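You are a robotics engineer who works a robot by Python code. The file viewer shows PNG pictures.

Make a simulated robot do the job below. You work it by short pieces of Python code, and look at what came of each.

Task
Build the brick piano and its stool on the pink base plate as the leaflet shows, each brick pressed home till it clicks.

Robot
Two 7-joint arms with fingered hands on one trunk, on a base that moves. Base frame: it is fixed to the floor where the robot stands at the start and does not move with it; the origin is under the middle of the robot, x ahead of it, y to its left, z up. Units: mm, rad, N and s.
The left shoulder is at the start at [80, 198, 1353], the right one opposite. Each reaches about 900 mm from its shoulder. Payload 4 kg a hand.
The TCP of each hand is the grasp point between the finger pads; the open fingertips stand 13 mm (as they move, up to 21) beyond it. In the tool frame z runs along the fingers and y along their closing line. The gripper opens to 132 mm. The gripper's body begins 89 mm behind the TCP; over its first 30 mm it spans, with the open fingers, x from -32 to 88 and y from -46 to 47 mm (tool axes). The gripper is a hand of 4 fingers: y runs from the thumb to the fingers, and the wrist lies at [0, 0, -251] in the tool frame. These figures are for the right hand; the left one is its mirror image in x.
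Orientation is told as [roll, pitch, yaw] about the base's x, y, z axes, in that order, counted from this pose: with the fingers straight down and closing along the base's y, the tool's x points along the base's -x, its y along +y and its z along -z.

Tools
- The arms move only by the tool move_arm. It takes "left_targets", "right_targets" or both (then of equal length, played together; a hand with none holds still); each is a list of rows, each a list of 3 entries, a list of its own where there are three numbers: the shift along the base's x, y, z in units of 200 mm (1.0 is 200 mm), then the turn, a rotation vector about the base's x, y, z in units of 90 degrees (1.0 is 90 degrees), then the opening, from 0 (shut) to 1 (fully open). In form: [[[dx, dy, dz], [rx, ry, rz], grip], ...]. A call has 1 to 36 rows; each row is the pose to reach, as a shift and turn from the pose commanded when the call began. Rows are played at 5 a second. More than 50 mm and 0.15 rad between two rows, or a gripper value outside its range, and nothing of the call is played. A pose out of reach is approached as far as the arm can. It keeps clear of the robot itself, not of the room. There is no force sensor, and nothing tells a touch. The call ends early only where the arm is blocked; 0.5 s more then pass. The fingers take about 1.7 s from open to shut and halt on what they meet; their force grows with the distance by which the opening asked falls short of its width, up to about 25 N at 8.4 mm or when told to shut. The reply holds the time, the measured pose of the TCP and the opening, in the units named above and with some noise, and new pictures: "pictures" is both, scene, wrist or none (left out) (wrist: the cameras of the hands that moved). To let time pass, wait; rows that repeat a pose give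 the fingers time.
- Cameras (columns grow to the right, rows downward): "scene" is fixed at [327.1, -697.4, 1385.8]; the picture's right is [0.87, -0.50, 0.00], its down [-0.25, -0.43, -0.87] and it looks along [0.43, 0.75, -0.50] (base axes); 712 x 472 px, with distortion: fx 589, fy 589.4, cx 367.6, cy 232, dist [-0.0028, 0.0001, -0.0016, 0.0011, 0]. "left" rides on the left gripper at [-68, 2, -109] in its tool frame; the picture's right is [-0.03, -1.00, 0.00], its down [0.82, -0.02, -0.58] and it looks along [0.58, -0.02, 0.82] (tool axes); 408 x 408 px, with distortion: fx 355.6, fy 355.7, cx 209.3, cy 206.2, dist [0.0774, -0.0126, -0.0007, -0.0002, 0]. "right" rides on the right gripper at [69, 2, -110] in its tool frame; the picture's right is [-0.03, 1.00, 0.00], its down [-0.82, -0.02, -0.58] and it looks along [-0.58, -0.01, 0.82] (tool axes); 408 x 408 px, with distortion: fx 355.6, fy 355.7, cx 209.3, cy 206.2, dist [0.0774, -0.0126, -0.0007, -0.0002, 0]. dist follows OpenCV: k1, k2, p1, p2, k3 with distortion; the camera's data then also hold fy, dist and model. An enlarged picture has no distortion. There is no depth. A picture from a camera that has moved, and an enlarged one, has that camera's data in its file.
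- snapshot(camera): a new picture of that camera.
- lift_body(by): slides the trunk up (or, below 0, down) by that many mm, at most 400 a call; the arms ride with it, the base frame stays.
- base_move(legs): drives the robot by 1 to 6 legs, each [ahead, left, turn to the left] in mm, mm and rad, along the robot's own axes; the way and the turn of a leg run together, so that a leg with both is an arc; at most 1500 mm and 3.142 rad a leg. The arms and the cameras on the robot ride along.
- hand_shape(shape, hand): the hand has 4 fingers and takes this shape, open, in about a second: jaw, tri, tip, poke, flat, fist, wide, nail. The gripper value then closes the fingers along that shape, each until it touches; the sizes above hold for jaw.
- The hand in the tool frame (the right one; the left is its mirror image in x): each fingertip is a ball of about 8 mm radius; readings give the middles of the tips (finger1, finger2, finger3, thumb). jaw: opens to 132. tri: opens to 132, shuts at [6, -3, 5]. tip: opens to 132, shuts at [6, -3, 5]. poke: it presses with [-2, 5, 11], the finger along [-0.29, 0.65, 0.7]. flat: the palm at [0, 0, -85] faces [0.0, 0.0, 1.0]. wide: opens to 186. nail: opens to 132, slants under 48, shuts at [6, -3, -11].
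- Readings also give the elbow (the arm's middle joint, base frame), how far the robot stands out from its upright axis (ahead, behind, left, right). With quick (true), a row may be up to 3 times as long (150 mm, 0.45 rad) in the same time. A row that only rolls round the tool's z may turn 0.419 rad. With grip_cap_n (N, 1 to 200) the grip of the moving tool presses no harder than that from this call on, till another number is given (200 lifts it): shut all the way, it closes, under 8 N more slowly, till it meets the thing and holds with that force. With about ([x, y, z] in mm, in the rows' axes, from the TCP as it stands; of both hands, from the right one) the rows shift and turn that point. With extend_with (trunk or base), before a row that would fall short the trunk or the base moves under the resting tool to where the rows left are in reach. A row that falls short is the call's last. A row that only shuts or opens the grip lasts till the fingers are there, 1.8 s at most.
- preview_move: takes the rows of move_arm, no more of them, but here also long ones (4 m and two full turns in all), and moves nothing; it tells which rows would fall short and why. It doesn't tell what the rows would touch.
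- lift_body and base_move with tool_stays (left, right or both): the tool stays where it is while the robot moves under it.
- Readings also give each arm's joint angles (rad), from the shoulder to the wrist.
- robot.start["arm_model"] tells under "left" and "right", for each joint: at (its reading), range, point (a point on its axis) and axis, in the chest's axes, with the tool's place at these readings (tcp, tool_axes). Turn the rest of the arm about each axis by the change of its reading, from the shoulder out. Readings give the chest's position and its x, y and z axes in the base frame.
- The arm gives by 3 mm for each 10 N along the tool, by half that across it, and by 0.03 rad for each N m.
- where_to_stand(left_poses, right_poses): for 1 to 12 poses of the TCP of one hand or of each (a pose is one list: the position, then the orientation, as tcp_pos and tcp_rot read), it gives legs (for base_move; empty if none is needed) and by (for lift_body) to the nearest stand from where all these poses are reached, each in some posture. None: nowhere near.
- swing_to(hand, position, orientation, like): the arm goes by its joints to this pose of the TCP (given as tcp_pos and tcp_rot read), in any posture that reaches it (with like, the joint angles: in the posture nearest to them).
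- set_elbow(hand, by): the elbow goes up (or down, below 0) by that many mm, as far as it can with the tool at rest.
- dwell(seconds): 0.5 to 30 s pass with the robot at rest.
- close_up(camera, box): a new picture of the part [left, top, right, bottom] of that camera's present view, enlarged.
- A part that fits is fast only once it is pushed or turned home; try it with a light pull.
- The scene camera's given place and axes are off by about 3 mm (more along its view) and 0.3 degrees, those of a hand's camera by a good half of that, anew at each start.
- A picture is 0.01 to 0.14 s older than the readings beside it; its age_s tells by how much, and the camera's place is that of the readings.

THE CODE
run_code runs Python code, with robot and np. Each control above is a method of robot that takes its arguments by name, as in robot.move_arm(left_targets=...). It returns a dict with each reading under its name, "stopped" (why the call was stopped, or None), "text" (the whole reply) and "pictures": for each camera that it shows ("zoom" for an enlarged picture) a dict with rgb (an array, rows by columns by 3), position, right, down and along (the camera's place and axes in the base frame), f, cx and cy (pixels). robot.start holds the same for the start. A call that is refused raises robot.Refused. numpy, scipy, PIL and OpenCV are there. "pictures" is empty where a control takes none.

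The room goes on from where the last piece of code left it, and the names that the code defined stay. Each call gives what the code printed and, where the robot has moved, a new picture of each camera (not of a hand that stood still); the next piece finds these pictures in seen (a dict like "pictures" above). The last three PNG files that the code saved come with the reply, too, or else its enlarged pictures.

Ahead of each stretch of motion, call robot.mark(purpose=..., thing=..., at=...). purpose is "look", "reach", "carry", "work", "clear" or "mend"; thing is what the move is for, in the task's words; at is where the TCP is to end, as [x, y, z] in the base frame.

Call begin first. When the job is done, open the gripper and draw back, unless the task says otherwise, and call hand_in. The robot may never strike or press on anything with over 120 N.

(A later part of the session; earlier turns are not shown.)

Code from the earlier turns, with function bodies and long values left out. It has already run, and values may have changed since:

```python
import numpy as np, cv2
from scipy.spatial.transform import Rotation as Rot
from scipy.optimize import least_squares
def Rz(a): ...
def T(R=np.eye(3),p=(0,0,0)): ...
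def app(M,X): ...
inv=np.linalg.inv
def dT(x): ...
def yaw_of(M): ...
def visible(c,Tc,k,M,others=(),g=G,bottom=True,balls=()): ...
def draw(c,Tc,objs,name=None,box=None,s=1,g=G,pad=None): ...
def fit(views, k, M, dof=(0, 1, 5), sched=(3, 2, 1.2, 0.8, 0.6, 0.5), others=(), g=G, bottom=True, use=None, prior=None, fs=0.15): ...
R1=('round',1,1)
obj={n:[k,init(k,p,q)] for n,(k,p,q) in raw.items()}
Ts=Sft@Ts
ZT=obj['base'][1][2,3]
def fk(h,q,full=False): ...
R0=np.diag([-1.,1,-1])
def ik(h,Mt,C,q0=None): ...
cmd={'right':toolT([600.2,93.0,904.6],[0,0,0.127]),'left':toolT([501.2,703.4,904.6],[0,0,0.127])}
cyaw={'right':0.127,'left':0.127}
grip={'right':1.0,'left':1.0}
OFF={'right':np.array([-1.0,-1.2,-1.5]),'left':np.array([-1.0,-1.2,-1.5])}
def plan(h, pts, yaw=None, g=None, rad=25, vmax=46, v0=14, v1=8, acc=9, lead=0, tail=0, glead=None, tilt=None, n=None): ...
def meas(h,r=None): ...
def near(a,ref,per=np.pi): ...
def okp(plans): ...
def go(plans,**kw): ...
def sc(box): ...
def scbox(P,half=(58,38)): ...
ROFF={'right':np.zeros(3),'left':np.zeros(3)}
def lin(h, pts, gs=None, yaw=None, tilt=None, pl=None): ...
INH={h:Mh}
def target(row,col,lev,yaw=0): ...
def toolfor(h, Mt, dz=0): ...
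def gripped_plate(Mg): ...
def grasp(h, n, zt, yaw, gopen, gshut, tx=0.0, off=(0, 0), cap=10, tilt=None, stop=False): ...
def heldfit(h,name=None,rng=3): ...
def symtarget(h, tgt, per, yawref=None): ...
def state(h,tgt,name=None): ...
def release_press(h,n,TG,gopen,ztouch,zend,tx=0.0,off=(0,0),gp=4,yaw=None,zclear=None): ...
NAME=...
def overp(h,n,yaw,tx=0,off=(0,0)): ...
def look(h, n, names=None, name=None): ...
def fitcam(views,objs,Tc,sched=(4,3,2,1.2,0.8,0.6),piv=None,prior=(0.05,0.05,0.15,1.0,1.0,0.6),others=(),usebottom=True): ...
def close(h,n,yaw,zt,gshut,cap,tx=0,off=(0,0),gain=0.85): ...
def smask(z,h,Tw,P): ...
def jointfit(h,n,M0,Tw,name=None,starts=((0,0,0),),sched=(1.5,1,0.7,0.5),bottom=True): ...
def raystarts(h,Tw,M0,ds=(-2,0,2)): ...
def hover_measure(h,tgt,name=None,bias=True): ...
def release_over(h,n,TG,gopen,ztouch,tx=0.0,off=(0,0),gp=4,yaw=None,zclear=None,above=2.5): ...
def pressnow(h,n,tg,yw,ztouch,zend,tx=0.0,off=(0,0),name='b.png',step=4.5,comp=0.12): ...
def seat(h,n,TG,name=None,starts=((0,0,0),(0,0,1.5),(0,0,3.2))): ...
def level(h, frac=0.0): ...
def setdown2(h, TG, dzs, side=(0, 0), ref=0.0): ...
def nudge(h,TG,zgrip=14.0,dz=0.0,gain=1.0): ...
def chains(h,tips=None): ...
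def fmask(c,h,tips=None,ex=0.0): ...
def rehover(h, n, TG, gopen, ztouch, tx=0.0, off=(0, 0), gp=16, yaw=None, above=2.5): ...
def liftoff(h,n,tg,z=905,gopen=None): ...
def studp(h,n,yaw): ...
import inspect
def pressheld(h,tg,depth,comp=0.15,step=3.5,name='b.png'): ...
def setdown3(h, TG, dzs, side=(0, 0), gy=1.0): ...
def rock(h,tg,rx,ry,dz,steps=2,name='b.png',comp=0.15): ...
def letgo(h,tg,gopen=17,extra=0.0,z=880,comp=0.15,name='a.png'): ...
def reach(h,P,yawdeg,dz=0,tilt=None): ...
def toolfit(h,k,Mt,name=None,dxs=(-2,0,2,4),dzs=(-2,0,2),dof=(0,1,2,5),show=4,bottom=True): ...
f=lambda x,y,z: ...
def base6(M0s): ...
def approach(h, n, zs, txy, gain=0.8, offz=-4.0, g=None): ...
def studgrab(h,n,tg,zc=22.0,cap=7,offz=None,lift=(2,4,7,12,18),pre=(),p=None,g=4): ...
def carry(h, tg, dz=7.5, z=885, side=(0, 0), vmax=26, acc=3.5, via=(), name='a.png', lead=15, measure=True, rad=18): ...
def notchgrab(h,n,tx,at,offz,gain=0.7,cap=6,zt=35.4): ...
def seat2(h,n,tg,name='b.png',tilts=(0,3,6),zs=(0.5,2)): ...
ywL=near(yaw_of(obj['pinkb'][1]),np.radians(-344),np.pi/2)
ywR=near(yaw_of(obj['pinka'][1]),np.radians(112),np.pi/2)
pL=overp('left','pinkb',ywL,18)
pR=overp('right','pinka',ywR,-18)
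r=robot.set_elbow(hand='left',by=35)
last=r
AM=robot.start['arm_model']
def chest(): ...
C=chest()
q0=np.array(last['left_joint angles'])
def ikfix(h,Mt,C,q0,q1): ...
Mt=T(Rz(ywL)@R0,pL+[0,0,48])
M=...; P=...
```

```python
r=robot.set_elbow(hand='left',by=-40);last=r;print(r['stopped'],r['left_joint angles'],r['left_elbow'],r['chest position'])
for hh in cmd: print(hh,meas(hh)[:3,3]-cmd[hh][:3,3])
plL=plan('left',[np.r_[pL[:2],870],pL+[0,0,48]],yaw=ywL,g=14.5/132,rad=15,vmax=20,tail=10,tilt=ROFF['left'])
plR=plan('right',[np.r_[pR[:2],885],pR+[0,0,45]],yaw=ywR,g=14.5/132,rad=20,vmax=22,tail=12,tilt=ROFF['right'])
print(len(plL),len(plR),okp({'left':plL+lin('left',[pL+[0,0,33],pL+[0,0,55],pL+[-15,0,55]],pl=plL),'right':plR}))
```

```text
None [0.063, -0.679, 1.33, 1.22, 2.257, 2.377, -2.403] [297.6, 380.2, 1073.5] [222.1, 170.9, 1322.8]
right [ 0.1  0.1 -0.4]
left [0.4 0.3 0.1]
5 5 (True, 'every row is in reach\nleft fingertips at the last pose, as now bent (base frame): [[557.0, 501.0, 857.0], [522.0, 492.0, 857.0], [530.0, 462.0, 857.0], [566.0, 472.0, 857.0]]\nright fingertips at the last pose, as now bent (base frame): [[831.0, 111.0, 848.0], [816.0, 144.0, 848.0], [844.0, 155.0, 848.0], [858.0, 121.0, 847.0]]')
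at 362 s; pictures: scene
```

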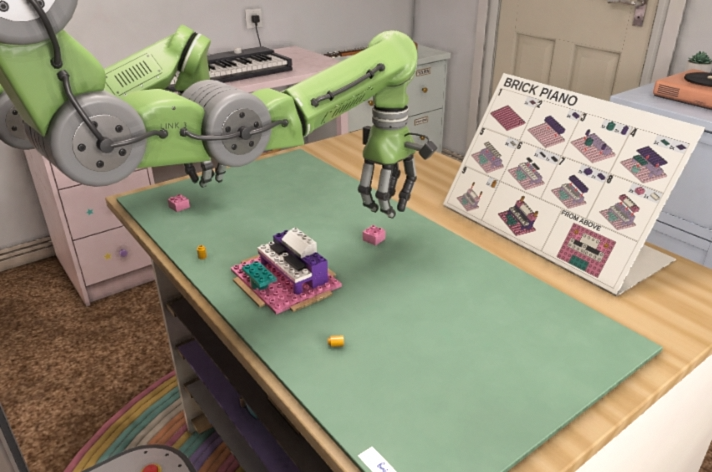

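```python
h='right';n='pinka';cmd['left']=meas('left')
ywR=near(yaw_of(obj[n][1]),np.radians(112),np.pi/2);pR=overp(h,n,ywR,-18)
robot.mark(purpose='reach',thing=NAME[n],at=[float(v) for v in pR+[0,0,35]])
plR=plan(h,[np.r_[pR[:2],885],pR+[0,0,45]],yaw=ywR,g=14.5/132,rad=20,vmax=22,tail=12,tilt=ROFF[h])
r=go({h:plR},grip_cap_n=6);print(r[h+'_fingertips'])
look(h,n,name='a.png')
```

```text
right t 363.2 rows 5 tcp [835.9 132.6 851.8] err [-0.87  0.27 -0.4 ] rot err [-0.22 -0.18  0.04] w 12.8
["right joints allow a turn about the tool's z of: [3.84, -2.269]"]
[[17.5, 14.5, 4.8], [-17.6, 15.2, 5.6], [-18.4, -15.4, 5.0], [20.1, -14.7, 5.9]]
survey ['pinka'] {'n': 197, 'inl': 0.94, 'rms': 0.078} reading-W [-1.57 -2.16 -5.67] [ 0.01 -0.02  0.07]
look pinka [-0.02  0.02  0.19] {'n': 198, 'inl': 0.94, 'rms': 0.074} in tool [-17.26  -0.33  46.02] OFF [-0.7  -2.43 -5.27] [0.23 0.16 0.03]
at 363 s; pictures: scene, right, a.png
```

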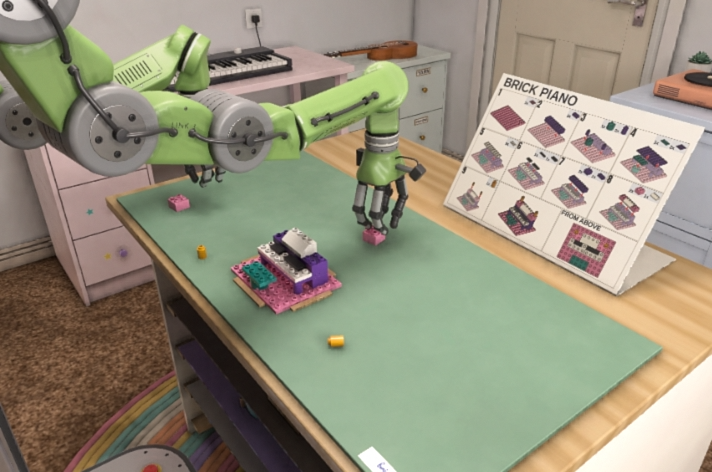

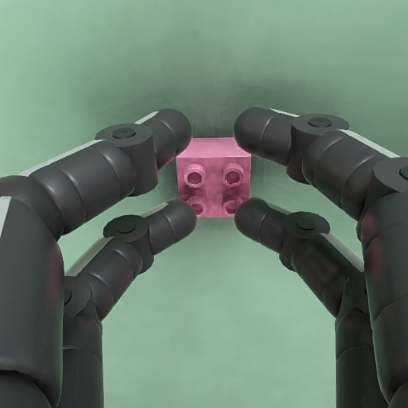

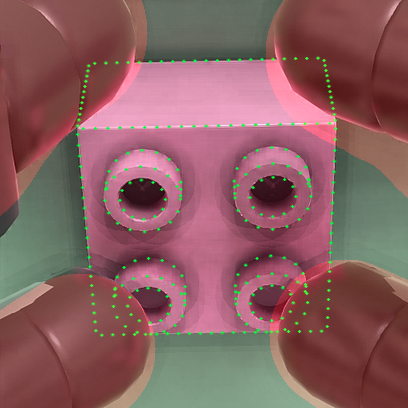

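```python
notchgrab(h,n,-18,target(1.5,7.5,44.8)[:3,3]+[2,-18,34],-4.8,gain=0.5)
```

```text
right t 365.2 rows 5 tcp [837.9 132.9 845.1] err [0.93 0.89 3.1 ] rot err [-0.07 -0.24  0.04] w 0.0
["right joints allow a turn about the tool's z of: [3.84, -2.269]"]
[[18.6, 7.1, 4.8], [-17.4, 13.9, 6.0], [-18.2, -12.4, 6.5], [20.2, -4.2, 5.5]]
pair width 26.3
right t 366.6 rows 5 tcp [835.9 134.5 862. ] err [-1.07  2.49  2.  ] rot err [-0.13 -0.39  0.04] w 0.0
["right joints allow a turn about the tool's z of: [3.84, -2.269]"]
[[18.6, 7.1, 4.8], [-17.8, 13.8, 5.8], [-18.2, -12.4, 6.5], [20.2, -4.2, 5.5]]
[-18.42   0.78  37.11] [-0.   -0.01 -1.  ] {'n': 130, 'inl': 0.93, 'rms': 0.072}
[-18.4    0.78  37.09] [-0.   -0.01 -1.  ] {'n': 130, 'inl': 0.93, 'rms': 0.073}
at 367 s; pictures: scene, right, a.png
```

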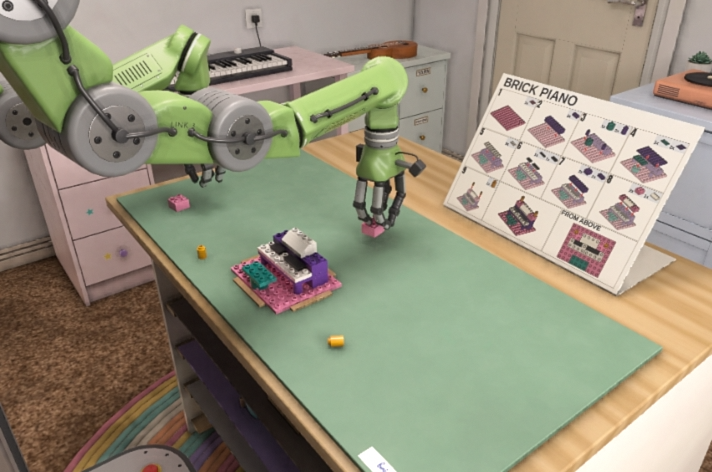

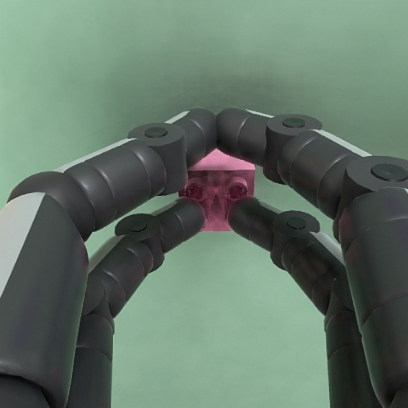

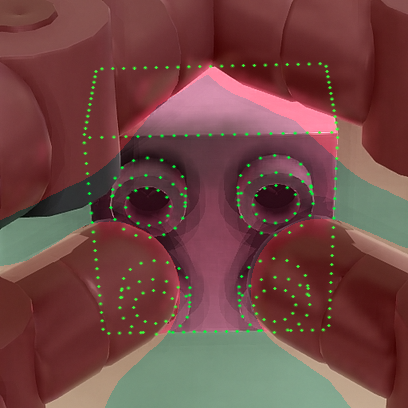

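```python
tgR=symtarget(h,(1.5,7.5,44.8),np.pi/2,np.radians(97.4));print(tgR)
OFF[h]=np.array([-1.3,-2.0,-4.3]);ROFF[h]=np.radians([0.15,0,0.1])
TG,e=carry(h,tgR,dz=8,z=922,vmax=28,acc=4,side=(0.5,-3.0),rad=12,via=[[730,52,922]])
```

```text
(1.5, 7.5, 44.8, np.float64(0.0))
[670.18  46.37 903.31] 97.04453258553 [ 0.33 -0.68  0.  ] [0.15 0.   0.1 ]
right t 370.0 rows 15 tcp [670.3  47.3 904.5] err [0.12 0.93 1.19] rot err [-0.37 -0.09  0.03] w 0.0
["right joints allow a turn about the tool's z of: [4.189, -2.094]"]
base [0.   0.05 0.01] home [ 0.98  0.34 -0.09] {'n': 3697, 'inl': 0.73}
held pinka pos [-17.62   0.4   36.43] change [ 0.37 -0.8   0.68 -0.56 -0.87 -0.5 ] {'n': 129, 'inl': 0.85, 'rms': 0.073}
survey ['b24a', 'b24c', 'tealp', 'wpb', 'p44a', 'lega', 'b22a', 'slope', 't2', 't3', 'base'] {'n': 1490, 'inl': 0.87, 'rms': 0.085} reading-W [-1.16 -2.84 -4.21] [ 0.14 -0.09  0.17]
>> err(plate axes) [ 0.91 -1.78  8.99 -0.69  0.18 -0.45] {'n': 225, 'inl': 0.9, 'rms': 0.063} in hand [-18.18   0.53  37.1 ] give [-0.02  1.76  1.1 ]
at 370 s; pictures: scene, right, a.png
```

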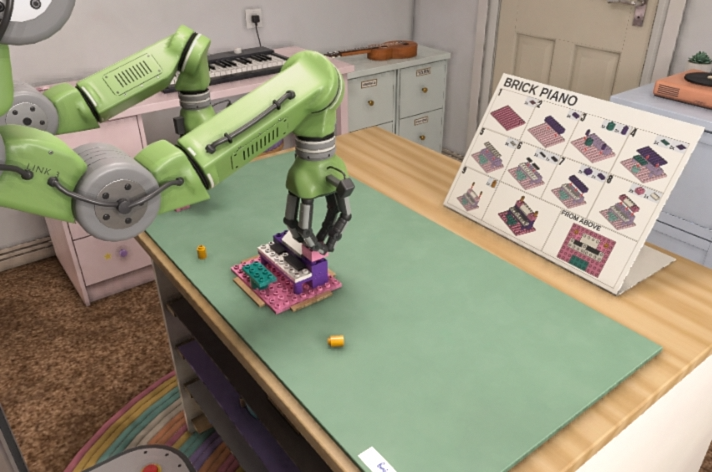

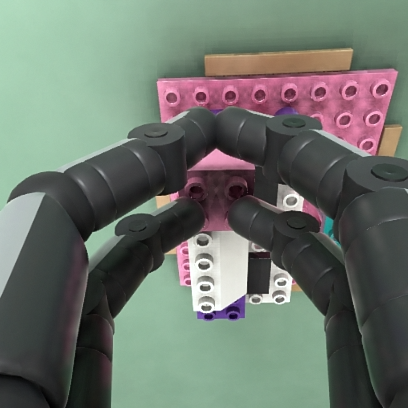

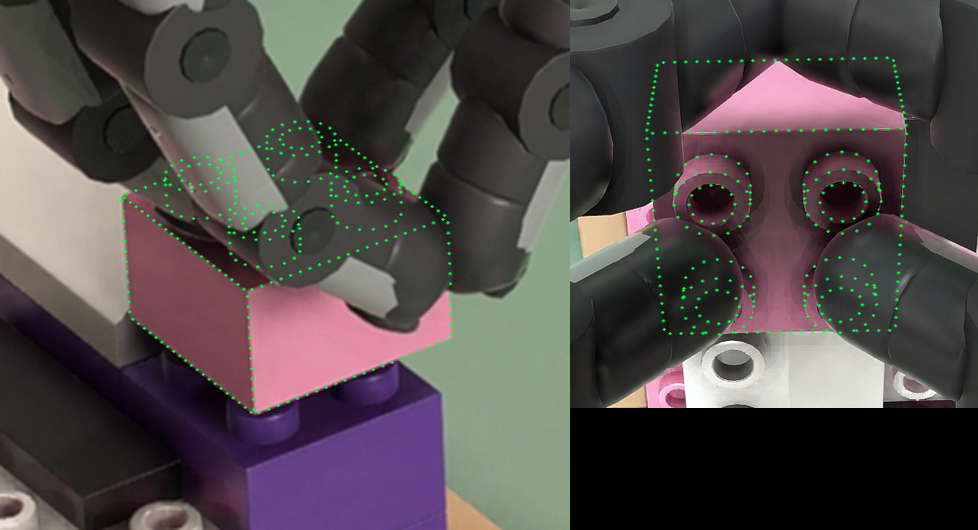

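```python
r=go({h:setdown3(h,TG,[7.5,5.8,4.3,2.9,2.0])});print(r[h+'_fingertips'])
TG,e=hover_measure(h,tgR,'a.png',bias=False)
```

```text
right t 371.2 rows 5 tcp [670.2  48.7 899.3] err [1.01 0.66 2.98] rot err [ 0.17 -0.25 -0.08] w 0.0
["right joints allow a turn about the tool's z of: [4.189, -2.269]"]
[[18.3, 6.0, 5.4], [-17.8, 13.8, 5.8], [-18.2, -12.4, 6.5], [20.2, -4.2, 5.5]]
base [-0.14  0.06 -0.02] home [ 0.84  0.4  -0.11] {'n': 3696, 'inl': 0.72}
held pinka pos [-17.54   0.21  36.33] change [ 0.33 -0.64  0.77 -0.41 -0.99 -0.14] {'n': 130, 'inl': 0.89, 'rms': 0.074}
survey ['b24a', 'b24c', 'tealp', 'wpa', 'wpb', 'p44a', 'lega', 'b22a', 'slope', 't2', 't3', 'base'] {'n': 1272, 'inl': 0.9, 'rms': 0.082} reading-W [-0.01 -2.95 -3.48] [ 0.33 -0.14  0.14]
>> err(plate axes) [ 0.07  0.    3.31 -0.34 -0.31 -0.05] {'n': 222, 'inl': 0.91, 'rms': 0.064} in hand [-18.13   0.48  36.97] give [-0.25 -0.15  1.07]
at 371 s; pictures: scene, right, a.png
```

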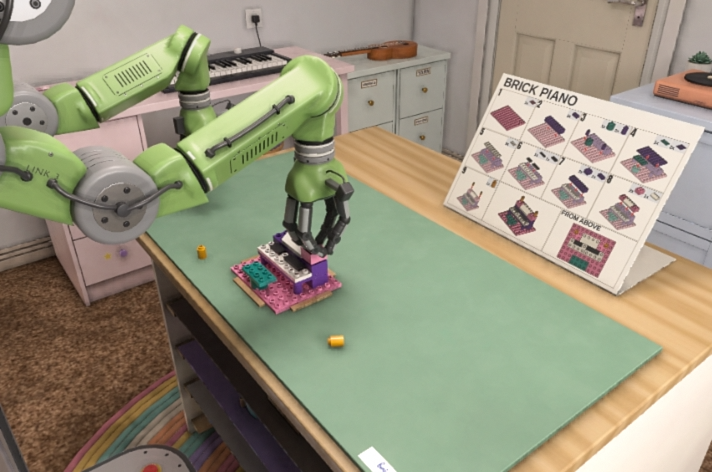

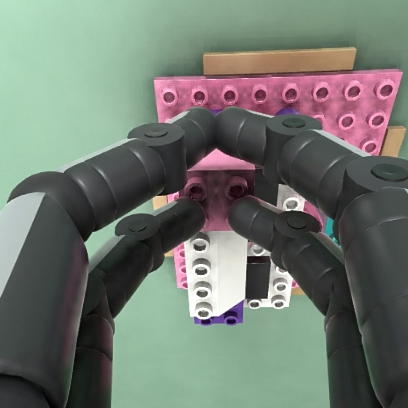

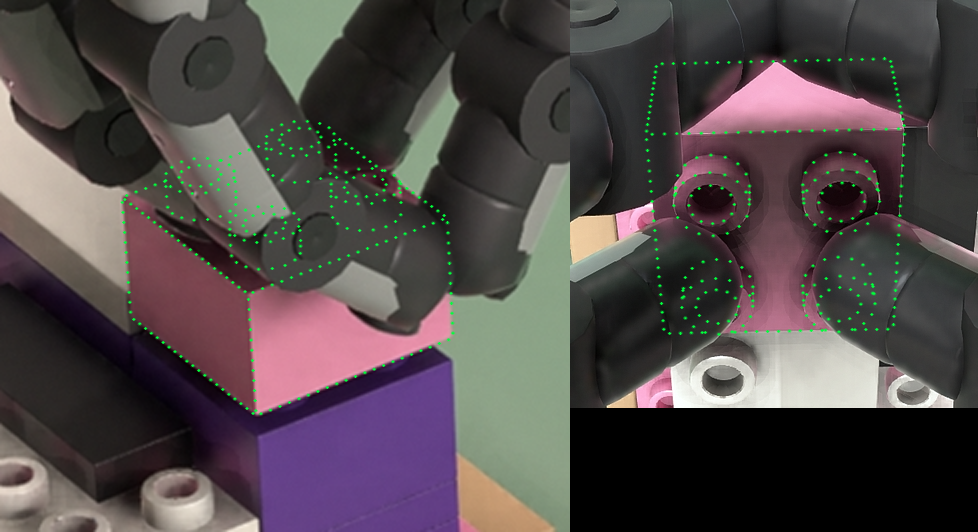

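```python
robot.mark(purpose='work',thing=NAME[n],at=[float(v) for v in cmd[h][:3,3]-[0,0,3]])
e=rock(h,tgR,-0.7,0.0,15,steps=4,comp=0.15)
```

```text
right t 372.4 rows 4 tcp [668.1  49.5 895.4] err [ 1.15  1.66 14.08] rot err [ 0.58 -0.6  -0.13] w 0.0
["right joints allow a turn about the tool's z of: [4.189, -2.269]"]
[[18.3, 6.0, 5.4], [-18.2, 11.9, 6.5], [-17.8, -12.7, 5.9], [20.2, -4.2, 5.5]]
base [-0.4  -0.07 -0.06] home [ 0.44  0.33 -0.17] {'n': 3697, 'inl': 0.71}
survey ['b24a', 'b24c', 'tealp', 'wpa', 'wpb', 'p44a', 'p44b', 'lega', 'b22a', 'slope', 't2', 't3', 'base'] {'n': 1271, 'inl': 0.9, 'rms': 0.08} reading-W [-0.94 -1.9  -2.81] [ 0.12 -0.2   0.02]
>> seat pinka [ 0.04  0.09 -0.13 -0.26  0.15  0.01] {'n': 163, 'inl': 0.92, 'rms': 0.079}  give [ 0.81 -0.21 11.49] force ~38 N  TCP [ -0.24 -18.11  35.7 ]
at 372 s; pictures: scene, right, left, b.png
```

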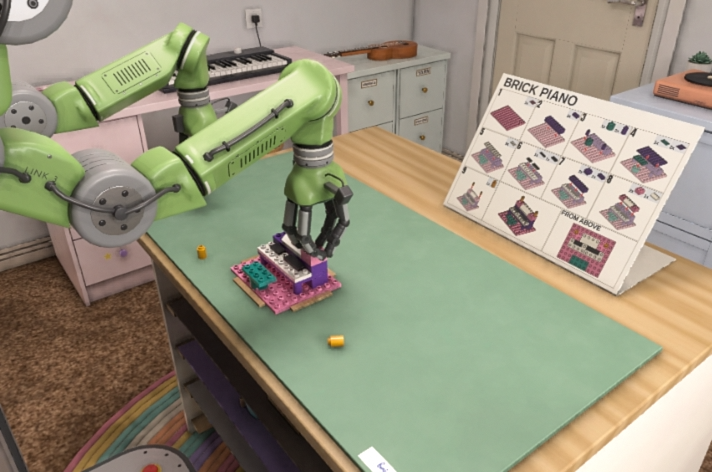

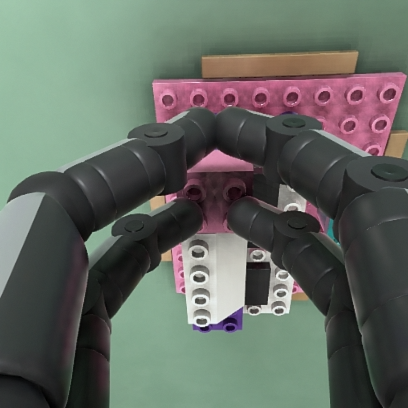

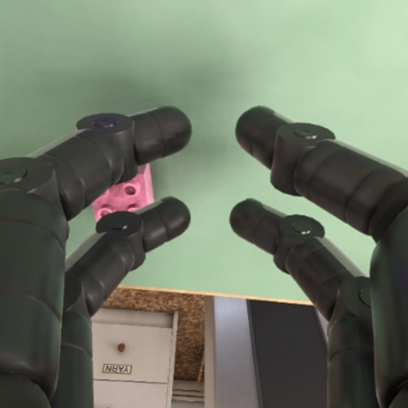

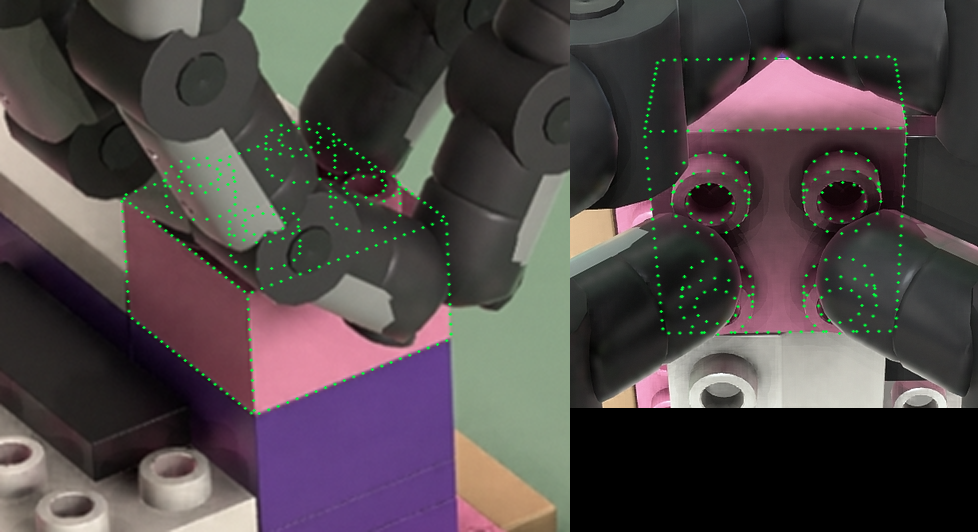

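```python
info=letgo(h,tgR,18,z=924)
Ml=T(Rz(np.radians(150))@Rot.from_rotvec([0,np.pi/2,0]).as_matrix(),[638,-93,ZT+7.8])
zc=sc(scbox(app(Ml,[0,0,11]),(24,16)));draw(zc,Ts,[(R1,Ml)],'b.png')
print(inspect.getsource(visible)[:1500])
```

```text
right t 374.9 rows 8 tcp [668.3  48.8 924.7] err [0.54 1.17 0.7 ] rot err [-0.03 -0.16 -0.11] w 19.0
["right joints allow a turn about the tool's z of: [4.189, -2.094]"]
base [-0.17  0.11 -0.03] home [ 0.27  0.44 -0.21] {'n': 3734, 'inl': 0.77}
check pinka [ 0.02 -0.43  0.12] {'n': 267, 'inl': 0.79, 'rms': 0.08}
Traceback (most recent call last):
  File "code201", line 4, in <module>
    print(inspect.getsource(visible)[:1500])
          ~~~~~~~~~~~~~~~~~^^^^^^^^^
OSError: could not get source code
at 375 s; pictures: scene, right, left, a.png, b.png
```

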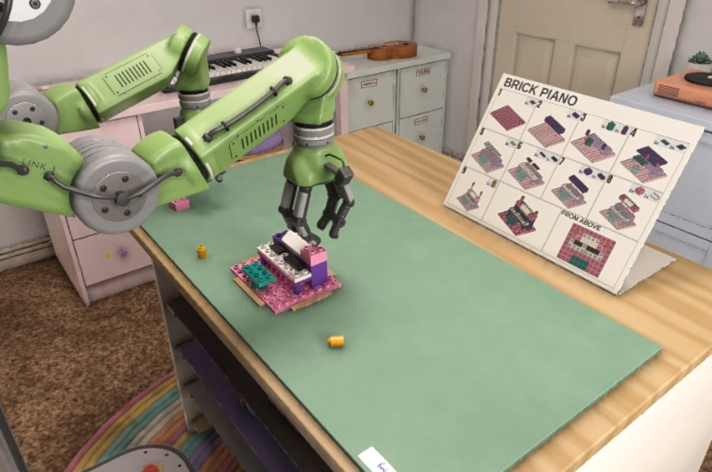

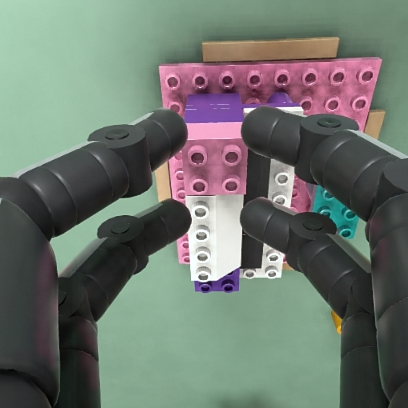

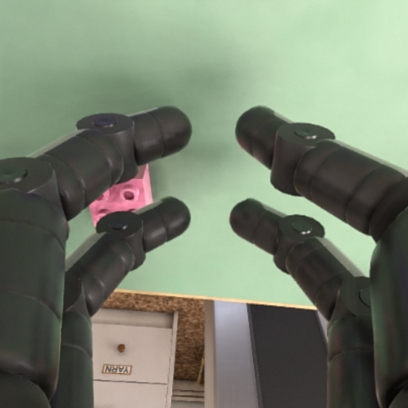

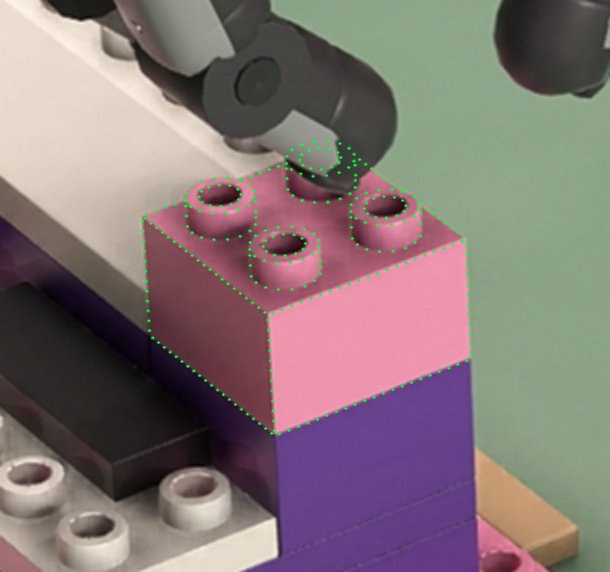

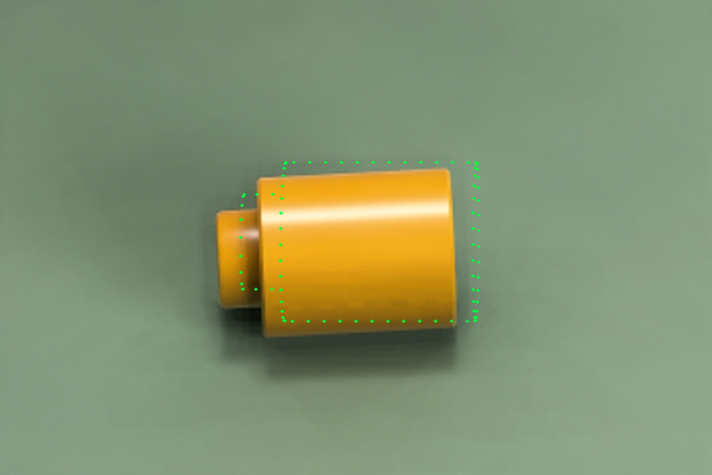

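```python
Ml0=Ml@dT([0,0,2.3,0,0,0])
Ml,info=fit([(zc,Ts)],R1,Ml0,dof=(1,2,3),sched=(3,2,1.2,0.8,0.5));print(Ml[:3,3],Ml[:3,2],np.degrees(np.arctan2(Ml[1,2],Ml[0,2])),info)
draw(zc,Ts,[(R1,Ml)],'b.png')
from scipy.spatial.transform import Slerp
def Rflat(head):
    d=np.array([np.cos(head),np.sin(head),0]);x=np.array([0,0,1.]);return np.c_[x,np.cross(d,x),d]
def rawrows(h,poses,gs):
    return [(M,cyaw[h],g) for M,g in zip(poses,gs)]
def interp(Ma,Mb,N):
    s=Slerp([0,1],Rot.from_matrix([Ma[:3,:3],Mb[:3,:3]]));return [T(s(t).as_matrix(),Ma[:3,3]+(Mb[:3,3]-Ma[:3,3])*t) for t in np.arange(1,N+1)/N]
ypick=np.arctan2(-Ml[1,2],-Ml[0,2]);print(np.degrees(ypick))
Tpick=T(Rz(ypick)@R0,app(Ml,[0,0,13])+Ml[:3,2]*18+[0,0,10])
TGc=target(1,8,64)
for back in (0,45):
  sh=np.array([np.cos(0.13),np.sin(0.13),0])*back
  for head in (30,45,60,75,90):
    R=Rflat(np.radians(head));Tpl=T(R,TGc[:3,3]+[0,0,13]-R@[-18,0,15.5]+sh)
    A=T(p=sh)@Tpick;Aup=T(p=(0,0,70))@A
    poses=interp(cmd[h],Aup,4)+[A,Aup]+interp(Aup,T(p=(0,0,30))@Tpl,6)+[Tpl]
    ok,t=okp({h:rawrows(h,poses,[0.1]*len(poses))});print(back,head,ok,t[:230] if not ok else '')
```

```text
[635.49 -92.6  819.2 ] [-0.9   0.43  0.  ] 154.71875944643006 {'n': 120, 'inl': 0.92, 'rms': 0.052}
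-25.28124055356995
0 30 False right hand would fall short: row 10, 11, 12, 13 (row 10: the arm would meet the robot's body; short by 7.0 mm and 1.641 rad; the last pose is in reach with the trunk moved by 100.0 mm; with extend_with the robot looks for a place 
0 45 False right hand would fall short: row 10, 11, 12, 13 (row 10: the arm would meet the robot's body; short by 15.0 mm and 3.7 rad; another posture of the arm reaches the last pose; with extend_with the robot looks for a place from which 
0 60 False right hand would fall short: row 10, 11, 12, 13 (row 10: joint 5, 6 at its end (1 is at the shoulder); short by 11.0 mm and 0.175 rad; another posture of the arm reaches the last pose; with extend_with the robot looks for a place 
0 75 False right hand would fall short: row 11, 12, 13 (row 11: joint 4, 6 at its end (1 is at the shoulder); short by 22.0 mm and 5.515 rad; another posture of the arm reaches the last pose; with extend_with the robot looks for a place from
0 90 False right hand would fall short: row 11, 12, 13 (row 11: joint 4, 5, 6 at its end (1 is at the shoulder); short by 9.0 mm and 0.105 rad; another posture of the arm reaches the last pose; with extend_with the robot looks for a place fr
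45 30 False right hand would fall short: row 9, 10, 11, 12, 13 (row 9: joint 5 at its end (1 is at the shoulder); short by 8.0 mm and 0.14 rad; the last pose is in reach with the trunk moved by 50.0 mm; with extend_with the robot looks for a 
45 45 False right hand would fall short: row 10, 11, 12, 13 (row 10: joint 4, 5 at its end (1 is at the shoulder); short by 6.0 mm and 1.745 rad; another posture of the arm reaches the last pose; with extend_with the robot looks for a place f
45 60 False right hand would fall short: row 10, 11, 12, 13 (row 10: joint 5, 6 at its end (1 is at the shoulder); short by 15.0 mm and 0.227 rad; another posture of the arm reaches the last pose; with extend_with the robot looks for a place 
45 75 False right hand would fall short: row 10, 11, 12, 13 (row 10: joint 5, 6 at its end (1 is at the shoulder); short by 4.0 mm and 0.052 rad; another posture of the arm reaches the last pose; with extend_with the robot looks for a place f
45 90 False right hand would fall short: row 11, 12, 13 (row 11: joint 5, 6 at its end (1 is at the shoulder); short by 15.0 mm and 0.209 rad; another posture of the arm reaches the last pose; with extend_with the robot looks for a place from
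at 375 s; pictures: scene, b.png
```

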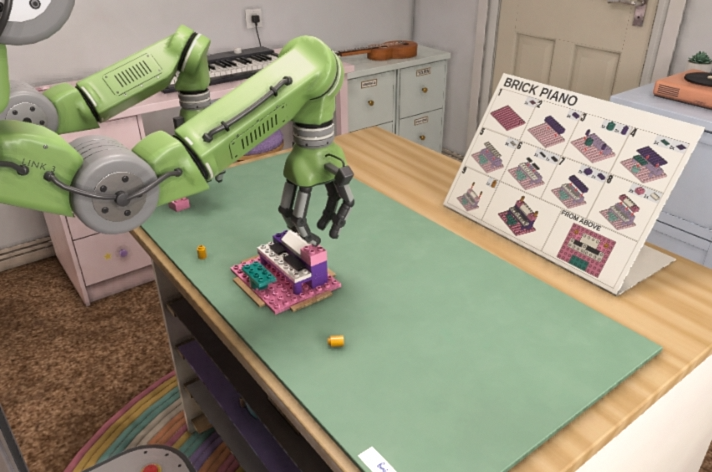

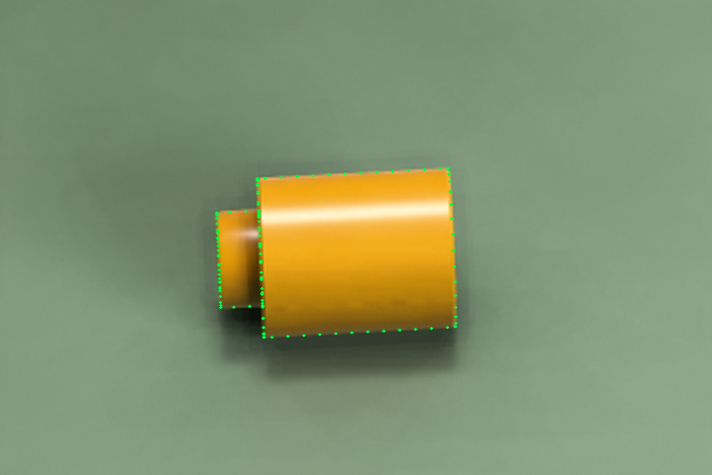

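```python
obj_canda=[R1,Ml];NAME['canda']='orange round 1x1 brick'
C=chest();qR=np.array(last['right_joint angles']);qL=np.array(last['left_joint angles'])
def RflatH(h,head):
    d=np.array([np.cos(head),np.sin(head),0]);x=np.array([0,0,1.])*(1 if h=='right' else -1);return np.c_[x,np.cross(d,x),d]
qp,e=ik('right',Tpick,C,qR);print('R pick',qp.round(2),round(e,1))
for head in (45,60,75,90,97):
    R=RflatH('right',np.radians(head));Tpl=T(R,TGc[:3,3]+[0,0,13]-R@[-18,0,15.5])
    for q7 in (-2,0,2):
        q,e=ik('right',Tpl,C,np.r_[qp[:4],2.2,-1.8,q7])
        if e<1: print('R',head,q.round(2),app(C,fk('right',q,True)[1])[[2,3,5]].round(0).tolist());break
    else: print('R',head,'none')
TGl=target(1,1,64)
TpickL=T(Rz(ypick-np.pi)@R0,Tpick[:3,3])
qp2,e=ik('left',TpickL,C,np.r_[-1.1,qL[1:6],0]);print('L pick',qp2.round(2),round(e,1))
for head in (-45,-60,-75,-83,-100):
    R=RflatH('left',np.radians(head));Tpl=T(R,TGl[:3,3]+[0,0,13]-R@[18,0,15.5])
    for q7 in (-2,0,2):
        q,e=ik('left',Tpl,C,np.r_[0,qL[1:4],0.9,1.8,q7])
        if e<1: print('L',head,q.round(2),app(C,fk('left',q,True)[1])[[2,3,5]].round(0).tolist());break
    else: print('L',head,'none')
```

```text
R pick [ 0.37 -0.66  0.88  1.64  2.27  2.36  0.89] 0.0
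R 45 [ 0.78 -0.94  1.01  1.16  2.17 -1.74  0.17] [[237.0, 69.0, 1221.0], [272.0, 40.0, 1055.0], [487.0, -126.0, 913.0]]
R 60 [ 0.78 -0.72  1.04  0.94  2.26 -2.1   0.39] [[256.0, 54.0, 1193.0], [322.0, 1.0, 1044.0], [542.0, -169.0, 913.0]]
R 75 [ 0.72 -0.49  1.09  0.64  2.39 -2.42  0.56] [[279.0, 31.0, 1170.0], [380.0, -40.0, 1051.0], [607.0, -195.0, 913.0]]
R 90 [ 0.64 -0.16  1.19  0.03  2.47 -2.72  0.58] [[321.0, -0.0, 1152.0], [461.0, -81.0, 1095.0], [676.0, -204.0, 913.0]]
R 97 none
L pick [-1.1   0.56  0.43  0.61  2.5   1.93  1.47] 0.0
L -45 [-0.21 -0.94  0.98  1.18  2.2  -0.9  -0.29] [[160.0, 390.0, 1221.0], [201.0, 386.0, 1054.0], [473.0, 362.0, 913.0]]
L -60 [-0.02 -0.83  1.18  0.85  2.13 -1.41 -0.01] [[172.0, 365.0, 1207.0], [260.0, 375.0, 1060.0], [528.0, 405.0, 913.0]]
L -75 [ 0.05 -0.58  1.25  0.51  2.17 -1.8   0.15] [[203.0, 362.0, 1180.0], [332.0, 385.0, 1068.0], [593.0, 431.0, 913.0]]
L -83 [ 0.05 -0.38  1.39  0.03 -2.25  1.98  1.95] [[233.0, 367.0, 1163.0], [390.0, 396.0, 1101.0], [629.0, 438.0, 913.0]]
L -100 [ 0.01  0.04  0.99  0.06 -2.59  2.34  1.75] [[301.0, 379.0, 1150.0], [461.0, 402.0, 1092.0], [708.0, 436.0, 913.0]]
at 375 s; pictures: none, as the robot has not moved
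```

```python
robot.mark(purpose='clear',thing=NAME['pinka'],at=[800.,-95.,950.])
pl=plan('right',[[715,5,940],[800,-95,950]],yaw=float(ypick),g=14/132,rad=30,vmax=34,lead=10,tilt=ROFF['right'])
r=go({'right':pl})
h='left';n='pinkb';pL=overp(h,n,ywL,18)
robot.mark(purpose='reach',thing=NAME[n],at=[float(v) for v in pL+[0,0,35]])
r=robot.base_move(legs=[[-45,0,0]]);last=r;print(r['text'])
```

```text
right t 378.6 rows 17 tcp [800.1 -93.7 951.6] err [0.1 1.3 1.6] rot err [-0.01  0.4  -0.18] w 13.8
["right joints allow a turn about the tool's z of: [2.443, -4.014]"]
clock: 380.1
left_tcp_pos: [549.4, 431.0, 883.3]
left_tcp_rot: [-0.009, -0.003, 0.25]
left_width: 15.0
left_shape: jaw
left_fingertips: [[-17.9, 15.0, 4.9], [18.1, 16.2, 4.8], [18.2, -15.3, 4.4], [-19.4, -15.1, 4.7]]
left_joint angles: [0.065, -0.667, 1.302, 1.236, 2.253, 2.381, -2.405]
left_elbow: [250.6, 375.1, 1075.1]
right_tcp_pos: [752.6, -99.6, 953.3]
right_tcp_rot: [0.009, 0.006, -0.441]
right_width: 13.8
right_shape: jaw
right_fingertips: [[17.7, 14.8, 5.6], [-17.8, 14.9, 6.2], [-17.8, -14.5, 5.4], [18.7, -15.3, 4.5]]
right_joint angles: [0.297, 0.19, 0.805, 1.04, 1.93, 2.782, 0.623]
right_elbow: [467.5, -51.5, 1095.7]
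trunk travel left (down, up): [-730.0, 110.0]
robot x, y, heading: [174.3, 165.1, 0.13]
stands out: [593.0, 275.0, 277.0, 399.0]
chest position: [173.7, 165.8, 1325.4]
chest axes: [[0.9919, 0.1271, 0.0013], [-0.1271, 0.9919, 0.0003], [-0.0013, -0.0005, 1.0]]
at 380 s; pictures: scene, right, left
```

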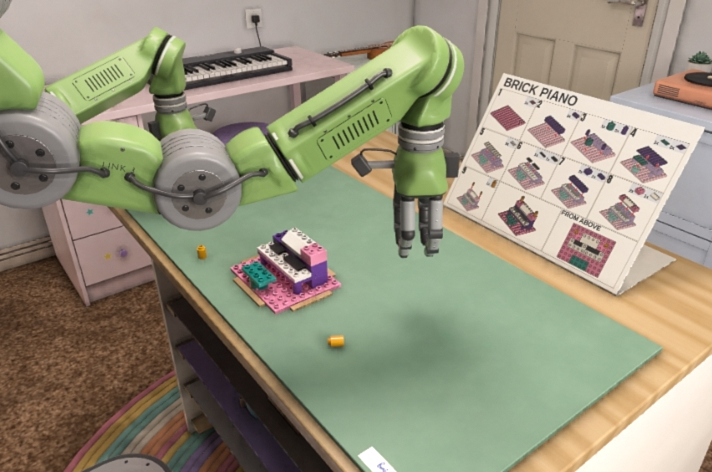

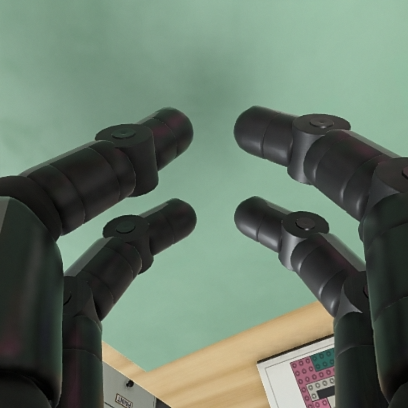

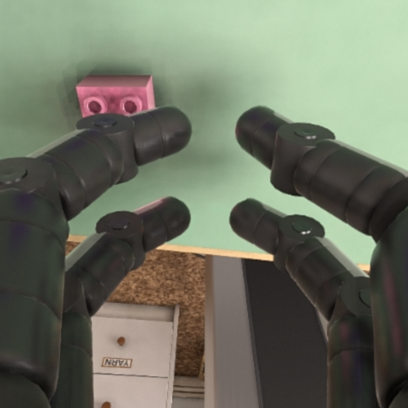

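```python
for hh in cmd: cmd[hh]=T(p=(-47.7,-5.6,0))@cmd[hh]
print([(hh,meas(hh)[:3,3]-cmd[hh][:3,3]) for hh in cmd])
look(h,n)
pL=overp(h,n,ywL,18)
plL=plan(h,[np.r_[pL[:2],872],pL+[0,0,45]],yaw=ywL,g=14.5/132,rad=15,vmax=20,tail=10,tilt=ROFF[h])
r=go({h:plL},grip_cap_n=6);look(h,n,name='a.png')
```

```text
[('right', array([0.3, 1. , 3.3])), ('left', array([-0.5,  0.3,  0.5]))]
survey ['pinkb'] {'n': 169, 'inl': 0.85, 'rms': 0.065} reading-W [-1.34 -2.31 -5.17] [-0.04  0.01  0.24]
look pinkb [-0.05 -0.03  0.17] {'n': 167, 'inl': 0.89, 'rms': 0.064} in tool [-0.45 45.26 76.7 ] OFF [-0.84 -2.61 -5.67] [-0.07  0.12  0.24]
left t 381.5 rows 5 tcp [559.7 480.7 850.2] err [ 2.68  1.58 -0.53] rot err [-0.13 -0.24 -0.19] w 15.0
["left joints allow a turn about the tool's z of: [0.698, -5.76]"]
survey ['pinkb'] {'n': 206, 'inl': 0.95, 'rms': 0.069} reading-W [-1.53 -2.03 -3.81] [-0.   -0.01  0.06]
look pinkb [-0.01 -0.   -0.03] {'n': 206, 'inl': 0.91, 'rms': 0.072} in tool [21.56  0.13 42.59] OFF [-4.2  -3.61 -3.28] [0.13 0.23 0.25]
at 382 s; pictures: scene, right, left, a.png
```

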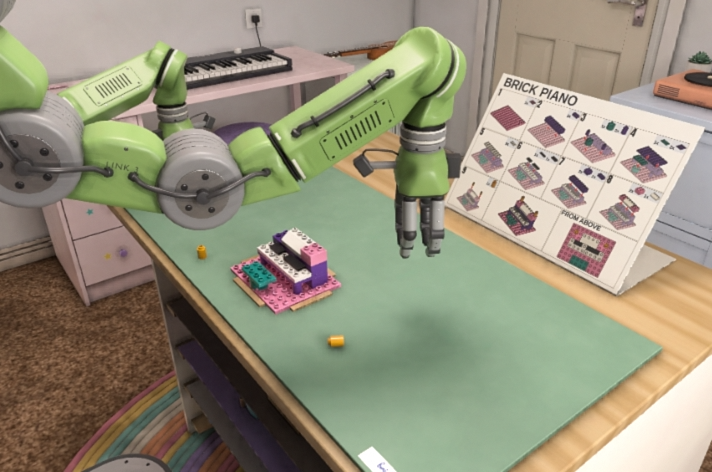

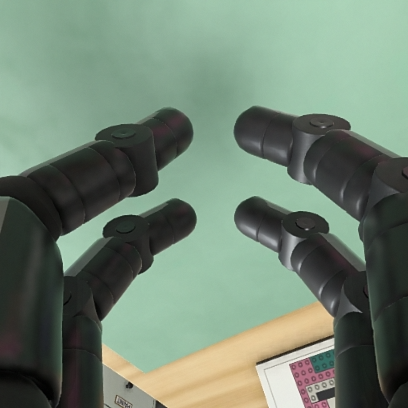

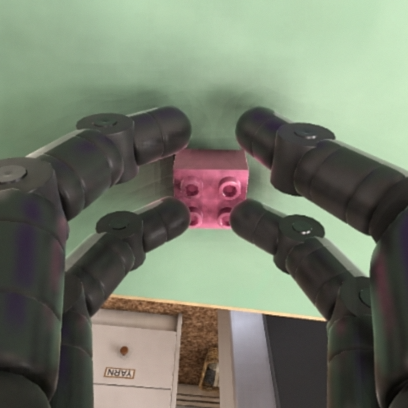

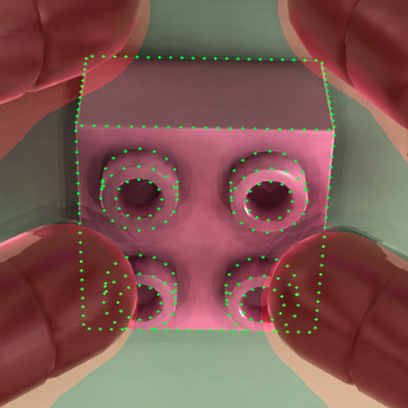

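```python
v=approach(h,n,(42.5,41.3),(18.4,-0.1),gain=0.9,offz=-3.4)
assert abs(v[0]-18.4)<1.6
notchgrab(h,n,18,target(1.5,1.5,44.8)[:3,3]+[-2,18,34],float(np.clip(OFF[h][2],-5,-3.3)),gain=0.4)
```

```text
left t 383.0 rows 2 tcp [556.7 480.4 849.7] err [2.46 1.86 0.4 ] rot err [ 0.2   0.28 -0.13] w 15.0
["left joints allow a turn about the tool's z of: [0.524, -5.76]"]
[[-17.9, 15.0, 4.9], [18.1, 16.2, 4.8], [18.2, -15.3, 4.4], [-19.4, -15.1, 4.7]]
survey ['pinkb'] {'n': 200, 'inl': 0.93, 'rms': 0.071} reading-W [-0.88 -1.48 -2.75] [0.02 0.   0.08]
look pinkb [-0.    0.01 -0.01] {'n': 200, 'inl': 0.93, 'rms': 0.076} in tool [17.54 -0.36 41.16] OFF [-3.35 -3.34 -3.15] [-0.18 -0.27  0.21]
left t 385.2 rows 5 tcp [556.1 479.2 843.7] err [1.67 0.67 0.2 ] rot err [ 0.2   0.28 -0.13] w 0.9
["left joints allow a turn about the tool's z of: [0.698, -5.76]"]
[[-17.9, 7.6, 5.6], [18.5, 12.5, 4.8], [17.8, -12.9, 5.7], [-19.3, -5.3, 4.9]]
pair width 25.4
left t 386.6 rows 5 tcp [555.9 478.1 862.3] err [ 1.47 -0.43  0.8 ] rot err [ 0.23  0.17 -0.13] w 0.8
["left joints allow a turn about the tool's z of: [0.524, -5.76]"]
[[-17.9, 7.6, 5.6], [17.7, 12.9, 6.2], [17.8, -12.9, 5.7], [-19.3, -5.3, 4.9]]
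[18.2  -0.06 36.81] [ 0.01  0.   -1.  ] {'n': 128, 'inl': 0.88, 'rms': 0.08}
[18.18 -0.06 36.79] [ 0.01  0.   -1.  ] {'n': 128, 'inl': 0.88, 'rms': 0.081}
at 387 s; pictures: scene, left, a.png
```

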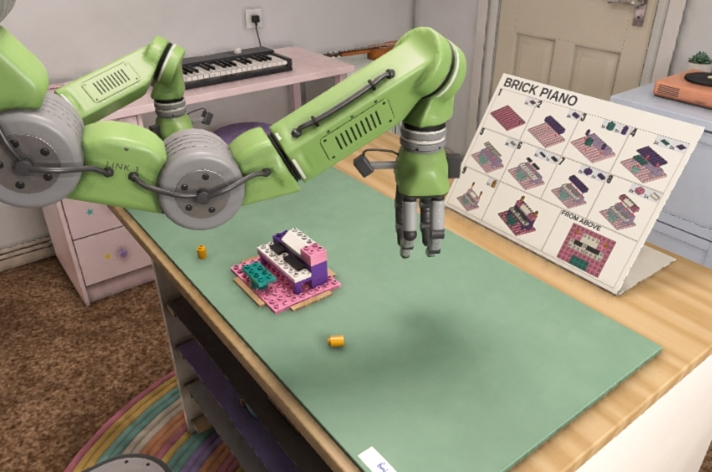

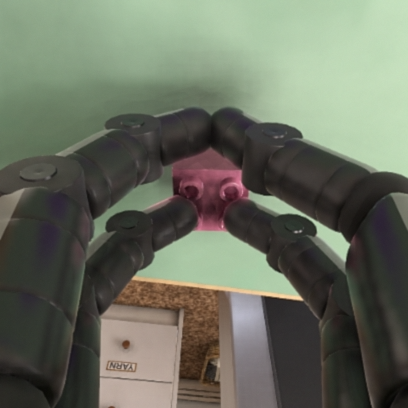

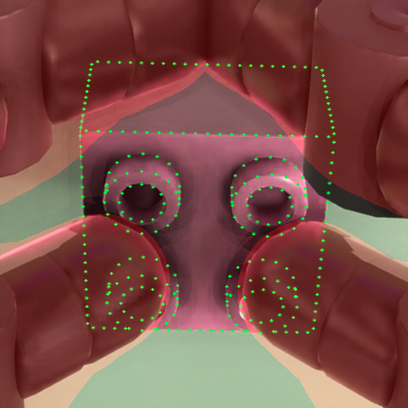

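```python
tgL=symtarget(h,(1.5,1.5,44.8),np.pi/2,np.radians(-262.6));print(tgL)
OFF[h]=np.array([-1.8,-2.6,-3.8]);ROFF[h]=np.radians([0.1,0.0,0.1])
TG=target(*tgL);p,y,tl=toolfor(h,TG,8);p=TG[:3,3]+[0,0,8.5]+OFF[h]-Rz(y)@R0@INH[h][:3,3]+obj['base'][1][:3,:3]@[0,4.5,0]
pl=plan(h,[[585,450,874],[640,330,905],np.r_[p[:2]+[-1,14],918],p],yaw=y,rad=18,vmax=28,acc=4,v0=10,v1=7,lead=15,tail=20,tilt=ROFF[h])
r=go({h:pl})
TG,e=hover_measure(h,tgL,'a.png')
```

```text
(1.5, 1.5, 44.8, np.float64(1.5707963267948966))
left t 391.0 rows 17 tcp [651.7 182.8 904.4] err [ 1.85 -1.79  0.39] rot err [ 0.09 -0.09  0.12] w 0.7
["left joints allow a turn about the tool's z of: [2.793, -3.665]"]
base [-0.01 -0.02 -0.01] home [ 0.25  0.42 -0.21] {'n': 3733, 'inl': 0.83}
held pinkb pos [17.54 -0.05 36.18] change [ 0.66  0.01  0.62  0.05 -0.54  0.07] {'n': 128, 'inl': 0.84, 'rms': 0.087}
survey ['b24b', 'b24c', 'tealp', 'wpa', 'p44b', 'legb', 'b22b', 'pinka', 'slope', 't2', 't3', 'base'] {'n': 1746, 'inl': 0.89, 'rms': 0.077} reading-W [-1.51 -4.26 -3.95] [ 0.18 -0.14  0.08]
>> err(plate axes) [ 1.4   4.48  9.16  0.76 -0.14  0.02] {'n': 350, 'inl': 0.77, 'rms': 0.118} in hand [17.93  0.1  36.68] give [ 1.56 -0.13  0.54]
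at 391 s; pictures: scene, left, a.png
```

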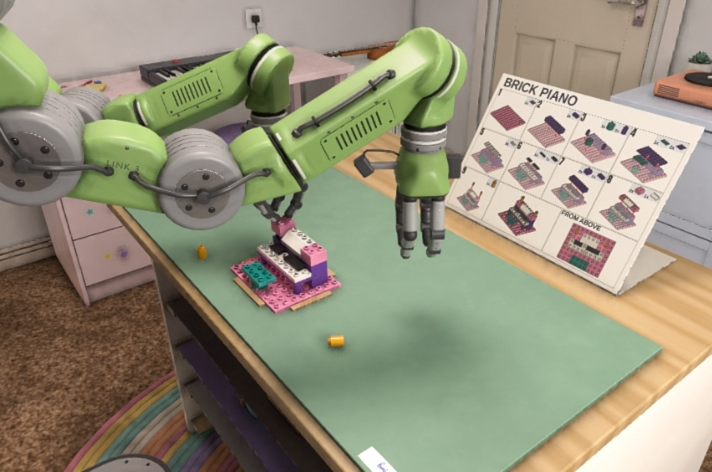

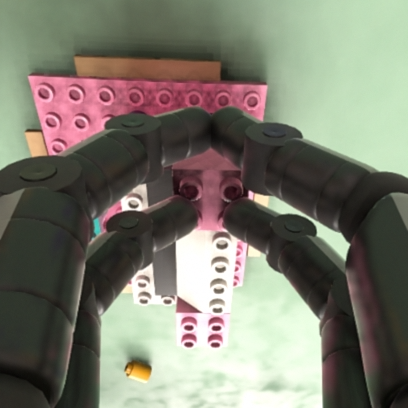

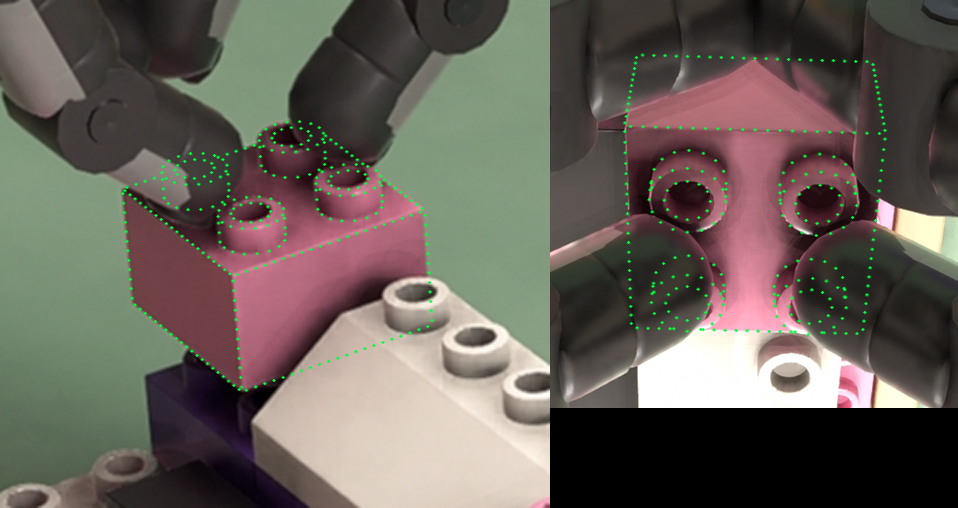

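```python
pl=setdown3(h,TG,[8,6.6,5.4,4.2,2.9,2.0],side=(0,0.3));pl[0][0][:3,3]+=obj['base'][1][:3,1]*1.5
r=go({h:pl});print(r[h+'_fingertips'])
TG,e=hover_measure(h,tgL,'a.png',bias=False)
```

```text
left t 392.3 rows 6 tcp [652.4 179.3 899.4] err [ 3.38 -0.75  2.55] rot err [ 0.04 -0.21  0.14] w 0.7
["left joints allow a turn about the tool's z of: [2.793, -3.665]"]
[[-17.9, 7.6, 5.6], [18.2, 12.5, 5.4], [17.8, -12.9, 5.7], [-19.3, -5.3, 4.9]]
base [-0.   -0.01  0.  ] home [ 0.25  0.41 -0.21] {'n': 3733, 'inl': 0.83}
held pinkb pos [17.31  0.21 35.9 ] change [ 0.63  0.11  0.77  1.18 -0.61  0.42] {'n': 128, 'inl': 0.81, 'rms': 0.099}
survey ['b24b', 'b24c', 'tealp', 'wpa', 'wpb', 'p44a', 'p44b', 'legb', 'b22b', 'pinka', 'slope', 't2', 't3', 'base'] {'n': 1940, 'inl': 0.89, 'rms': 0.077} reading-W [-0.78 -2.96 -3.56] [ 0.18 -0.21  0.1 ]
>> err(plate axes) [ 0.75 -0.29  4.07  0.54  0.46 -0.05] {'n': 335, 'inl': 0.77, 'rms': 0.101} in hand [17.93  0.13 36.4 ] give [ 0.8  -0.27  1.78]
at 392 s; pictures: scene, left, a.png
```

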